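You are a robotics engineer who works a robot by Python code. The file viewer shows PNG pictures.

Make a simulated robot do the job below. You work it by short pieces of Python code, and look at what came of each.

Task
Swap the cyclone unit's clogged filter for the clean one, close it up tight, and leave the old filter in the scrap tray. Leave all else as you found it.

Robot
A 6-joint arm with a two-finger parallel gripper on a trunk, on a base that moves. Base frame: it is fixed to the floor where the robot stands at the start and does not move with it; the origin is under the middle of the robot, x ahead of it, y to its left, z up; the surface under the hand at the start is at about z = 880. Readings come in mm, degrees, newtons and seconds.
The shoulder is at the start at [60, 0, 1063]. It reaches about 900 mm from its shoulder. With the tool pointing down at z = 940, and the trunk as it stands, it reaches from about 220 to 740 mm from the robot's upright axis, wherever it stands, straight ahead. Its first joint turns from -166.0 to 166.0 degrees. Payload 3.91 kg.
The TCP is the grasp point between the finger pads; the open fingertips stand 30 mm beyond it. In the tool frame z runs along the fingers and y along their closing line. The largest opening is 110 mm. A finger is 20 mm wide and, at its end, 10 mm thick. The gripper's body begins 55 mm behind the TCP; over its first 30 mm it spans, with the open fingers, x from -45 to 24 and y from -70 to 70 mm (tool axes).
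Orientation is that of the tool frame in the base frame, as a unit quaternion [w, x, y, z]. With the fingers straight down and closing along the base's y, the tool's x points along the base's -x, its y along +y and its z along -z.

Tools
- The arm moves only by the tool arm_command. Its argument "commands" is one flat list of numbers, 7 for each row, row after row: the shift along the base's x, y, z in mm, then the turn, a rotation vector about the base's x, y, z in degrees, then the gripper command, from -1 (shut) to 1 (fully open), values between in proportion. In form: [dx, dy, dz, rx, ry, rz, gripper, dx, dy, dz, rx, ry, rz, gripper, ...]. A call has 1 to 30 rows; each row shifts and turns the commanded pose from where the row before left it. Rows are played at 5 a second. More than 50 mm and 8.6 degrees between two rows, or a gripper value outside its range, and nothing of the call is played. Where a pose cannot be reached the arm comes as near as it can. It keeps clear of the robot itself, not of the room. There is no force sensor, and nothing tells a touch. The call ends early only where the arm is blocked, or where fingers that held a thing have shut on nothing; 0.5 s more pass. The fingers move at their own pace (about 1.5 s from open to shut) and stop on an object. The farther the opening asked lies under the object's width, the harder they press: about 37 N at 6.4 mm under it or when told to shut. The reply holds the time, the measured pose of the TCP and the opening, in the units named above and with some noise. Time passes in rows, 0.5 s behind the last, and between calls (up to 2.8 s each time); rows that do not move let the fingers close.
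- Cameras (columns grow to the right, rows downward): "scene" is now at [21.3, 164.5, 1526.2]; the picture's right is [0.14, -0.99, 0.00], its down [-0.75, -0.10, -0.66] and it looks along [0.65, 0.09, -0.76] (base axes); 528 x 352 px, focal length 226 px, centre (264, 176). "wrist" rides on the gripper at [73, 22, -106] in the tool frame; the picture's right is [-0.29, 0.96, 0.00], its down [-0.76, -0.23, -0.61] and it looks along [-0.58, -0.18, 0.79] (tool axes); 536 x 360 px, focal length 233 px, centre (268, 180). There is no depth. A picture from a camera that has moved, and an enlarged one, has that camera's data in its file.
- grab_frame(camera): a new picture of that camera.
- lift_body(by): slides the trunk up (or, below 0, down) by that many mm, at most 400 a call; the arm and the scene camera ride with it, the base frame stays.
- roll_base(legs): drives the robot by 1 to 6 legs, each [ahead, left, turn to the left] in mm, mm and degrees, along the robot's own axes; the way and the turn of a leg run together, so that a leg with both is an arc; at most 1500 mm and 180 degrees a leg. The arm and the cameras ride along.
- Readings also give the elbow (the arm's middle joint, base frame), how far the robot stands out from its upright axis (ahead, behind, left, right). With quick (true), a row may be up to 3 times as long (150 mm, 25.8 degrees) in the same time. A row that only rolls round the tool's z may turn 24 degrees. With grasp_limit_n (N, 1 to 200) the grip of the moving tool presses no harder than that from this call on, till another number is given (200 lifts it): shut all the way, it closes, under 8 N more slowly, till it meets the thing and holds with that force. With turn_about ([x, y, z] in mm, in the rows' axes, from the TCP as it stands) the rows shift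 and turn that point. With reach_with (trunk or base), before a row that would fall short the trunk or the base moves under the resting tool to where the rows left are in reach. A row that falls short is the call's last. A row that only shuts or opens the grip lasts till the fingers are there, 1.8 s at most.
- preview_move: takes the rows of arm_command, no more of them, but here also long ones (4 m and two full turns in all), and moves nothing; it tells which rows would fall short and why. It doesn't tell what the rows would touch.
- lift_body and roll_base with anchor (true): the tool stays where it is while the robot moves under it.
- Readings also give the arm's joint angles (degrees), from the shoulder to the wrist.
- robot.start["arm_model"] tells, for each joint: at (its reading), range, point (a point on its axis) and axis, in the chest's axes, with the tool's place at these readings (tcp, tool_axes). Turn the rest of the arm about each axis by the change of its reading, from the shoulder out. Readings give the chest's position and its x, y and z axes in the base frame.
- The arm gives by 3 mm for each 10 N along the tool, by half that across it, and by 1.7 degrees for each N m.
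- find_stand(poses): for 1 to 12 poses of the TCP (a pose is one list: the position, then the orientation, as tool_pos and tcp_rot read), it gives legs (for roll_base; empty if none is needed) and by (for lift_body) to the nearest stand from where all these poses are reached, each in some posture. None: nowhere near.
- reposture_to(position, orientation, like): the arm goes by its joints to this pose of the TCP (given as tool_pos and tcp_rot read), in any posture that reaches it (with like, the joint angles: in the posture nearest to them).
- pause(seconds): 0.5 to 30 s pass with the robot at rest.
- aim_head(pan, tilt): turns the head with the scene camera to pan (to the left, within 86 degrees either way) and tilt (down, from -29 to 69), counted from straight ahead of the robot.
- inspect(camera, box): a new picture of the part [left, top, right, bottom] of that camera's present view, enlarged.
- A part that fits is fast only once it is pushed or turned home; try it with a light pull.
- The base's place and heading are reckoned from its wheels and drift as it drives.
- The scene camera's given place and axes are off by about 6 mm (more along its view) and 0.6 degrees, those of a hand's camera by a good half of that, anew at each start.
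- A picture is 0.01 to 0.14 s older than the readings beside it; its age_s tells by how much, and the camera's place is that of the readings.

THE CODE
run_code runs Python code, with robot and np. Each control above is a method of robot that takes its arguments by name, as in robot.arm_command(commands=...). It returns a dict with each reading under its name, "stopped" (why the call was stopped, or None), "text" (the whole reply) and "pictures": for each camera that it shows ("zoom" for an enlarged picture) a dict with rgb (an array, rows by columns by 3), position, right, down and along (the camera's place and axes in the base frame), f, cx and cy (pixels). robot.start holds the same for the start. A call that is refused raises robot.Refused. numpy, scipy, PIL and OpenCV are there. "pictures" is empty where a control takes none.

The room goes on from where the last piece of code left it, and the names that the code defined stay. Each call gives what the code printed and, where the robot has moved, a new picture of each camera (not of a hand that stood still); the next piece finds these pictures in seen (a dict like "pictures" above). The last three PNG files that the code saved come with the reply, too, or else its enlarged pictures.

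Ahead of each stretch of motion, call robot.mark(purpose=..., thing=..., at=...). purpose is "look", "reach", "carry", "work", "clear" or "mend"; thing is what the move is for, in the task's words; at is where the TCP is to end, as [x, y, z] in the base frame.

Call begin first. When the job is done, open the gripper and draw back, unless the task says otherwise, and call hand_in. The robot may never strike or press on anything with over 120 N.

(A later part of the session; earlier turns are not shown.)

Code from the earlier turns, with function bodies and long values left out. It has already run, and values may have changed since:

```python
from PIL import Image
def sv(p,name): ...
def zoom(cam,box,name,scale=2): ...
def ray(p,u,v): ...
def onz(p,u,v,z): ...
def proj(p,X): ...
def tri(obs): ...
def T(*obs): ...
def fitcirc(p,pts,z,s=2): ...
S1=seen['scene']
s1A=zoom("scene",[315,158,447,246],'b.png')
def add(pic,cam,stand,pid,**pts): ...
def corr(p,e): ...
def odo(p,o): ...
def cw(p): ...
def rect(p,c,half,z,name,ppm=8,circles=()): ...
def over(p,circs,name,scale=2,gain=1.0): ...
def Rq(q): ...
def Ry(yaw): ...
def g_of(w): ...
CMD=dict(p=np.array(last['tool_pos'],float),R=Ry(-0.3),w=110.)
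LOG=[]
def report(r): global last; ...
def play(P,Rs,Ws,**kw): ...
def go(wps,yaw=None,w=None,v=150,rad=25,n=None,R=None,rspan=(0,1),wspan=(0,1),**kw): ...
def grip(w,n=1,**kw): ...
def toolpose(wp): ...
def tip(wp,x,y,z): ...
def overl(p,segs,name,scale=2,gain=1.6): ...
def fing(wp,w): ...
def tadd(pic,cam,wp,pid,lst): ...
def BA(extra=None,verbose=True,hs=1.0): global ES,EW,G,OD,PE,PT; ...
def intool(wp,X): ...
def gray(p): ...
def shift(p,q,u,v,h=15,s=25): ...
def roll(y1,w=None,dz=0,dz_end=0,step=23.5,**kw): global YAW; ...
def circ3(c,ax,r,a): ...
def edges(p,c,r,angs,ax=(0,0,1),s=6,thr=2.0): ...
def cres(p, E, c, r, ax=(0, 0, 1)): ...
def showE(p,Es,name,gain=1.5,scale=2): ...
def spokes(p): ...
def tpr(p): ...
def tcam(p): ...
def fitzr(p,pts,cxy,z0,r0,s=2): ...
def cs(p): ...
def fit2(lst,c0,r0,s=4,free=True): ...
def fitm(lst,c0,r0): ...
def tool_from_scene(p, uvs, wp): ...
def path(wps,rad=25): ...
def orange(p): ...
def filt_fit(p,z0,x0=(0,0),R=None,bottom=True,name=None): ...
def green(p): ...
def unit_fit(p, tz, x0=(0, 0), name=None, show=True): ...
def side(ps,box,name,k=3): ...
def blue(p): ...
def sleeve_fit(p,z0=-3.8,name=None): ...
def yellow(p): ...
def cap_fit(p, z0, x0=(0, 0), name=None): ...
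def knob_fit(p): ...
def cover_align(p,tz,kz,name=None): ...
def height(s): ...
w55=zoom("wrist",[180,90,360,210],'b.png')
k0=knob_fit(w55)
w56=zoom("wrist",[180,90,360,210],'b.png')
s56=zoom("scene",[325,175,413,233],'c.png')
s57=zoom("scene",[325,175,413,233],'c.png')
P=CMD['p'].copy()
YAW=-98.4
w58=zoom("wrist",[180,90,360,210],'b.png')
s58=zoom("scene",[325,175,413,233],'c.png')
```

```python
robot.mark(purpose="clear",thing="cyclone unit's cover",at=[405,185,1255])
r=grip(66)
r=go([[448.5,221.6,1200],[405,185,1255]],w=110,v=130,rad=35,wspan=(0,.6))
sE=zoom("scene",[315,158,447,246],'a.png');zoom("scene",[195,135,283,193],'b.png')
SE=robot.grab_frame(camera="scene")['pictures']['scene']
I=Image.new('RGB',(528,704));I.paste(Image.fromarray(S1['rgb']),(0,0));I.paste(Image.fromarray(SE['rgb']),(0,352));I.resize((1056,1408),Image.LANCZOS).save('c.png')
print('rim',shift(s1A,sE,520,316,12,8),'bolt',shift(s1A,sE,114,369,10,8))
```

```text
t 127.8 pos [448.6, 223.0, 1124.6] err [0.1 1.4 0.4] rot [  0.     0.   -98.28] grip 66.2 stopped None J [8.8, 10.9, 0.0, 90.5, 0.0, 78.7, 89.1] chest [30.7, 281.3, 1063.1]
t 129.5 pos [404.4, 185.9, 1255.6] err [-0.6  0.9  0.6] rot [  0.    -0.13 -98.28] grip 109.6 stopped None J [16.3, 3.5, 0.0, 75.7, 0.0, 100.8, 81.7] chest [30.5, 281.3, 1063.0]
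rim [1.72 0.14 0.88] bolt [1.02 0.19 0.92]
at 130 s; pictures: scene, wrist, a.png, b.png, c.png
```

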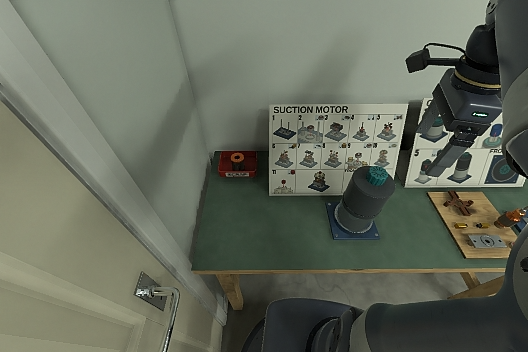

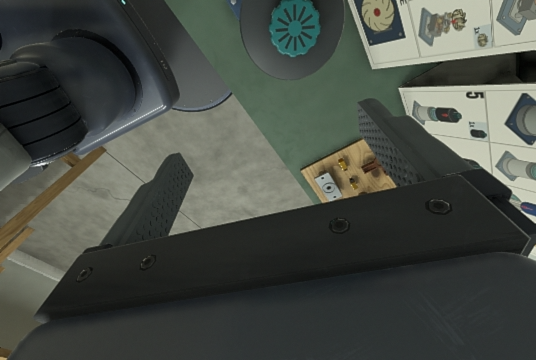

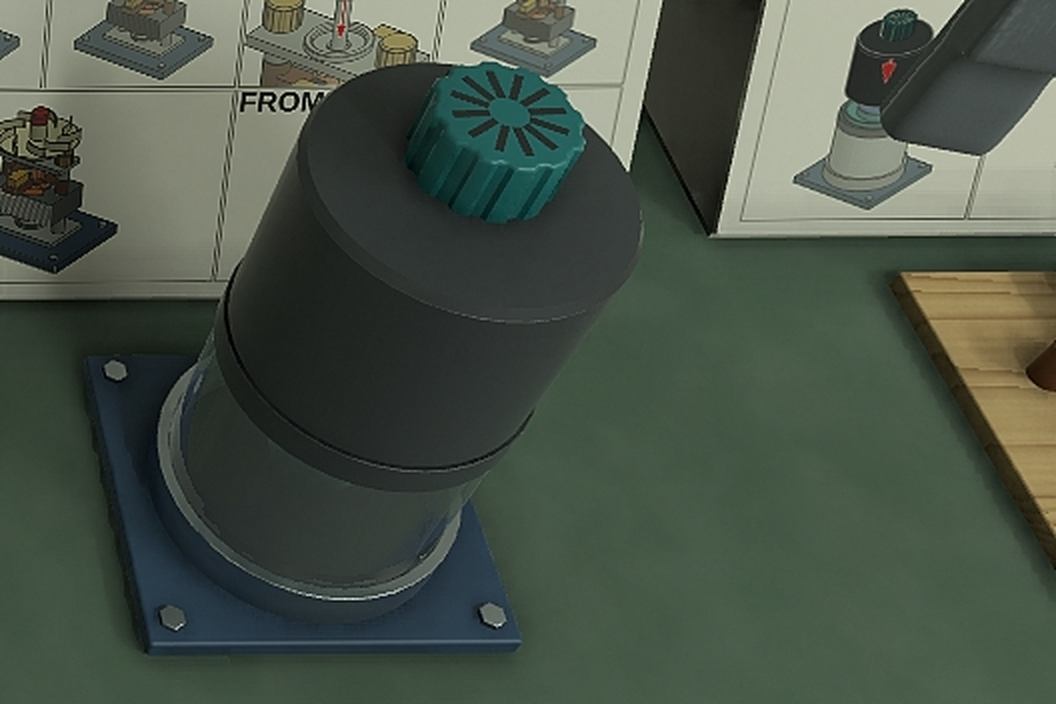

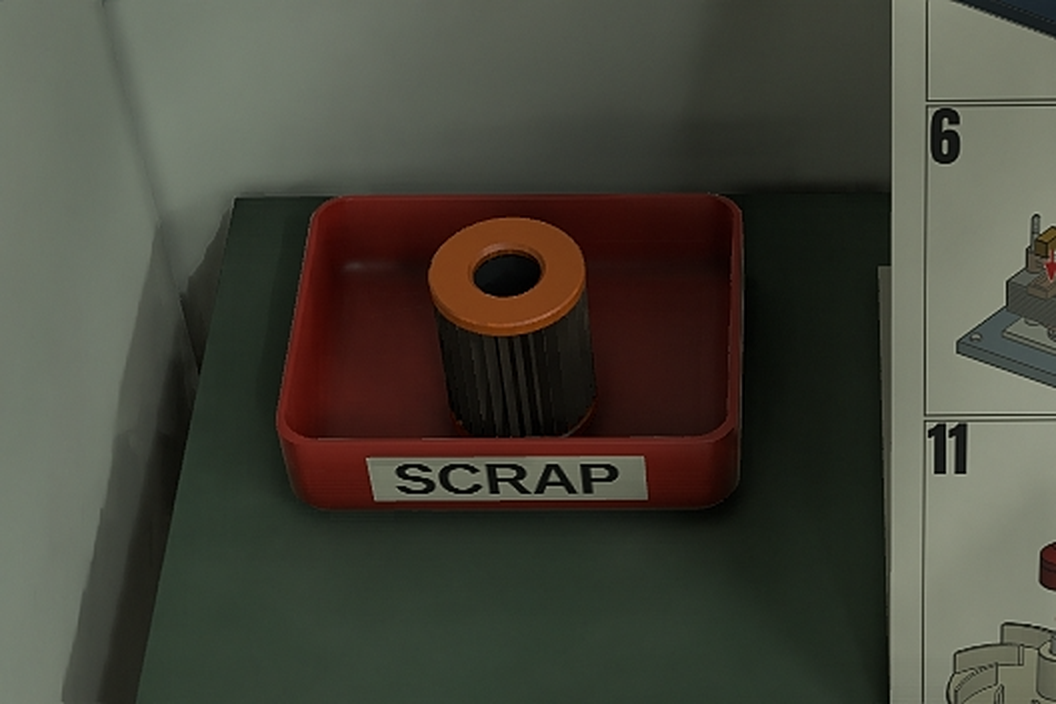

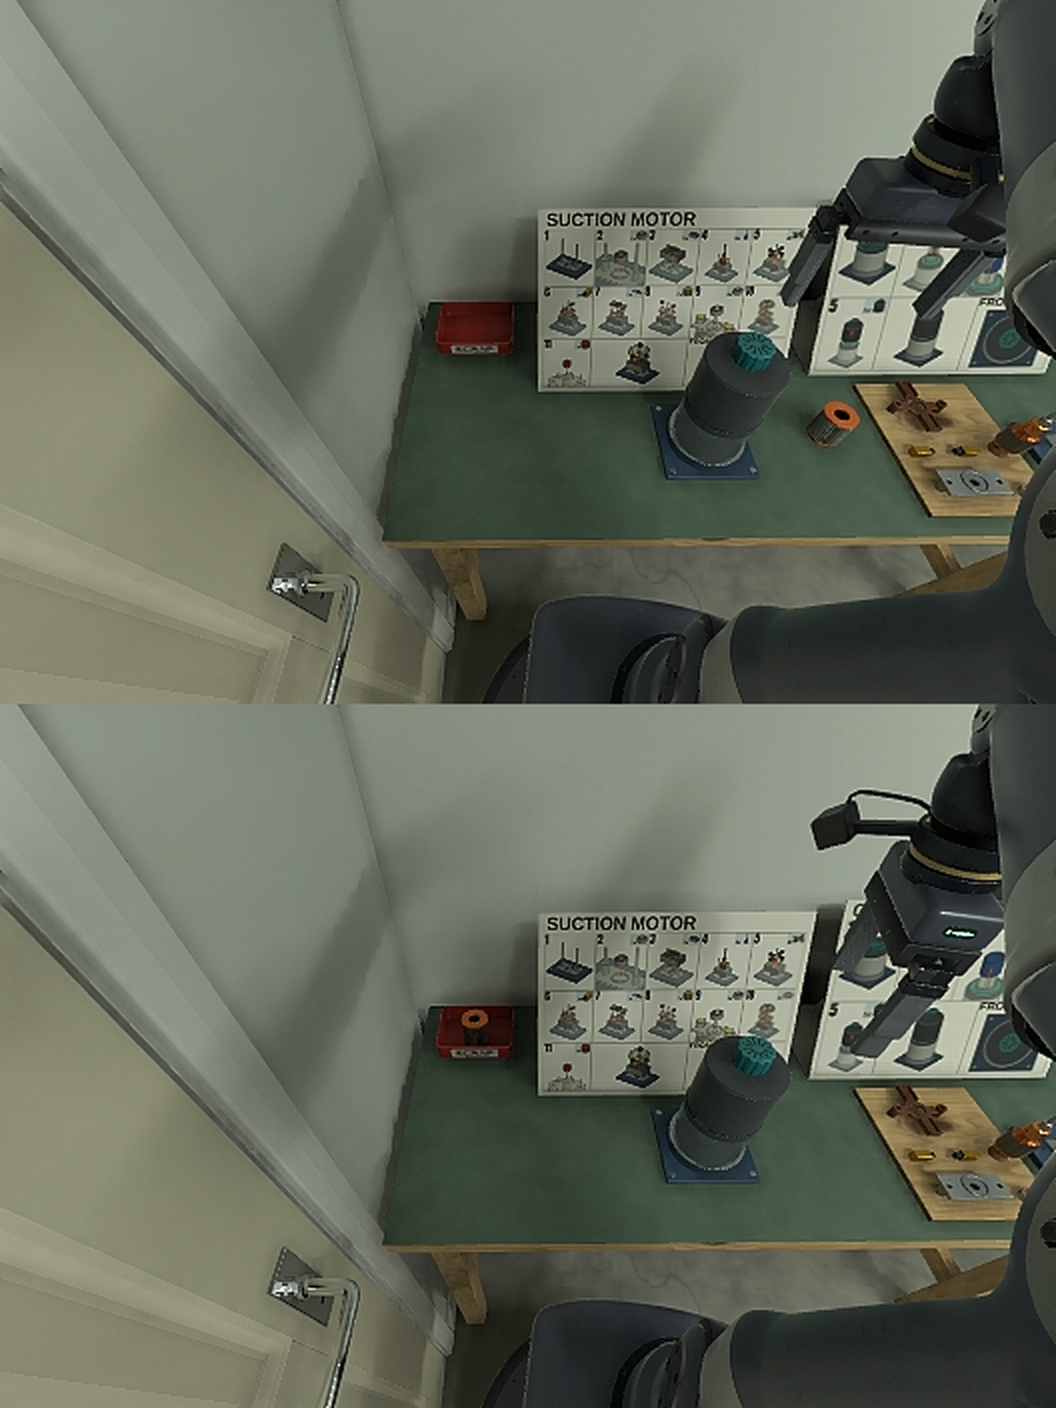

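Request:
hand_in()

```text
Handed in.
```

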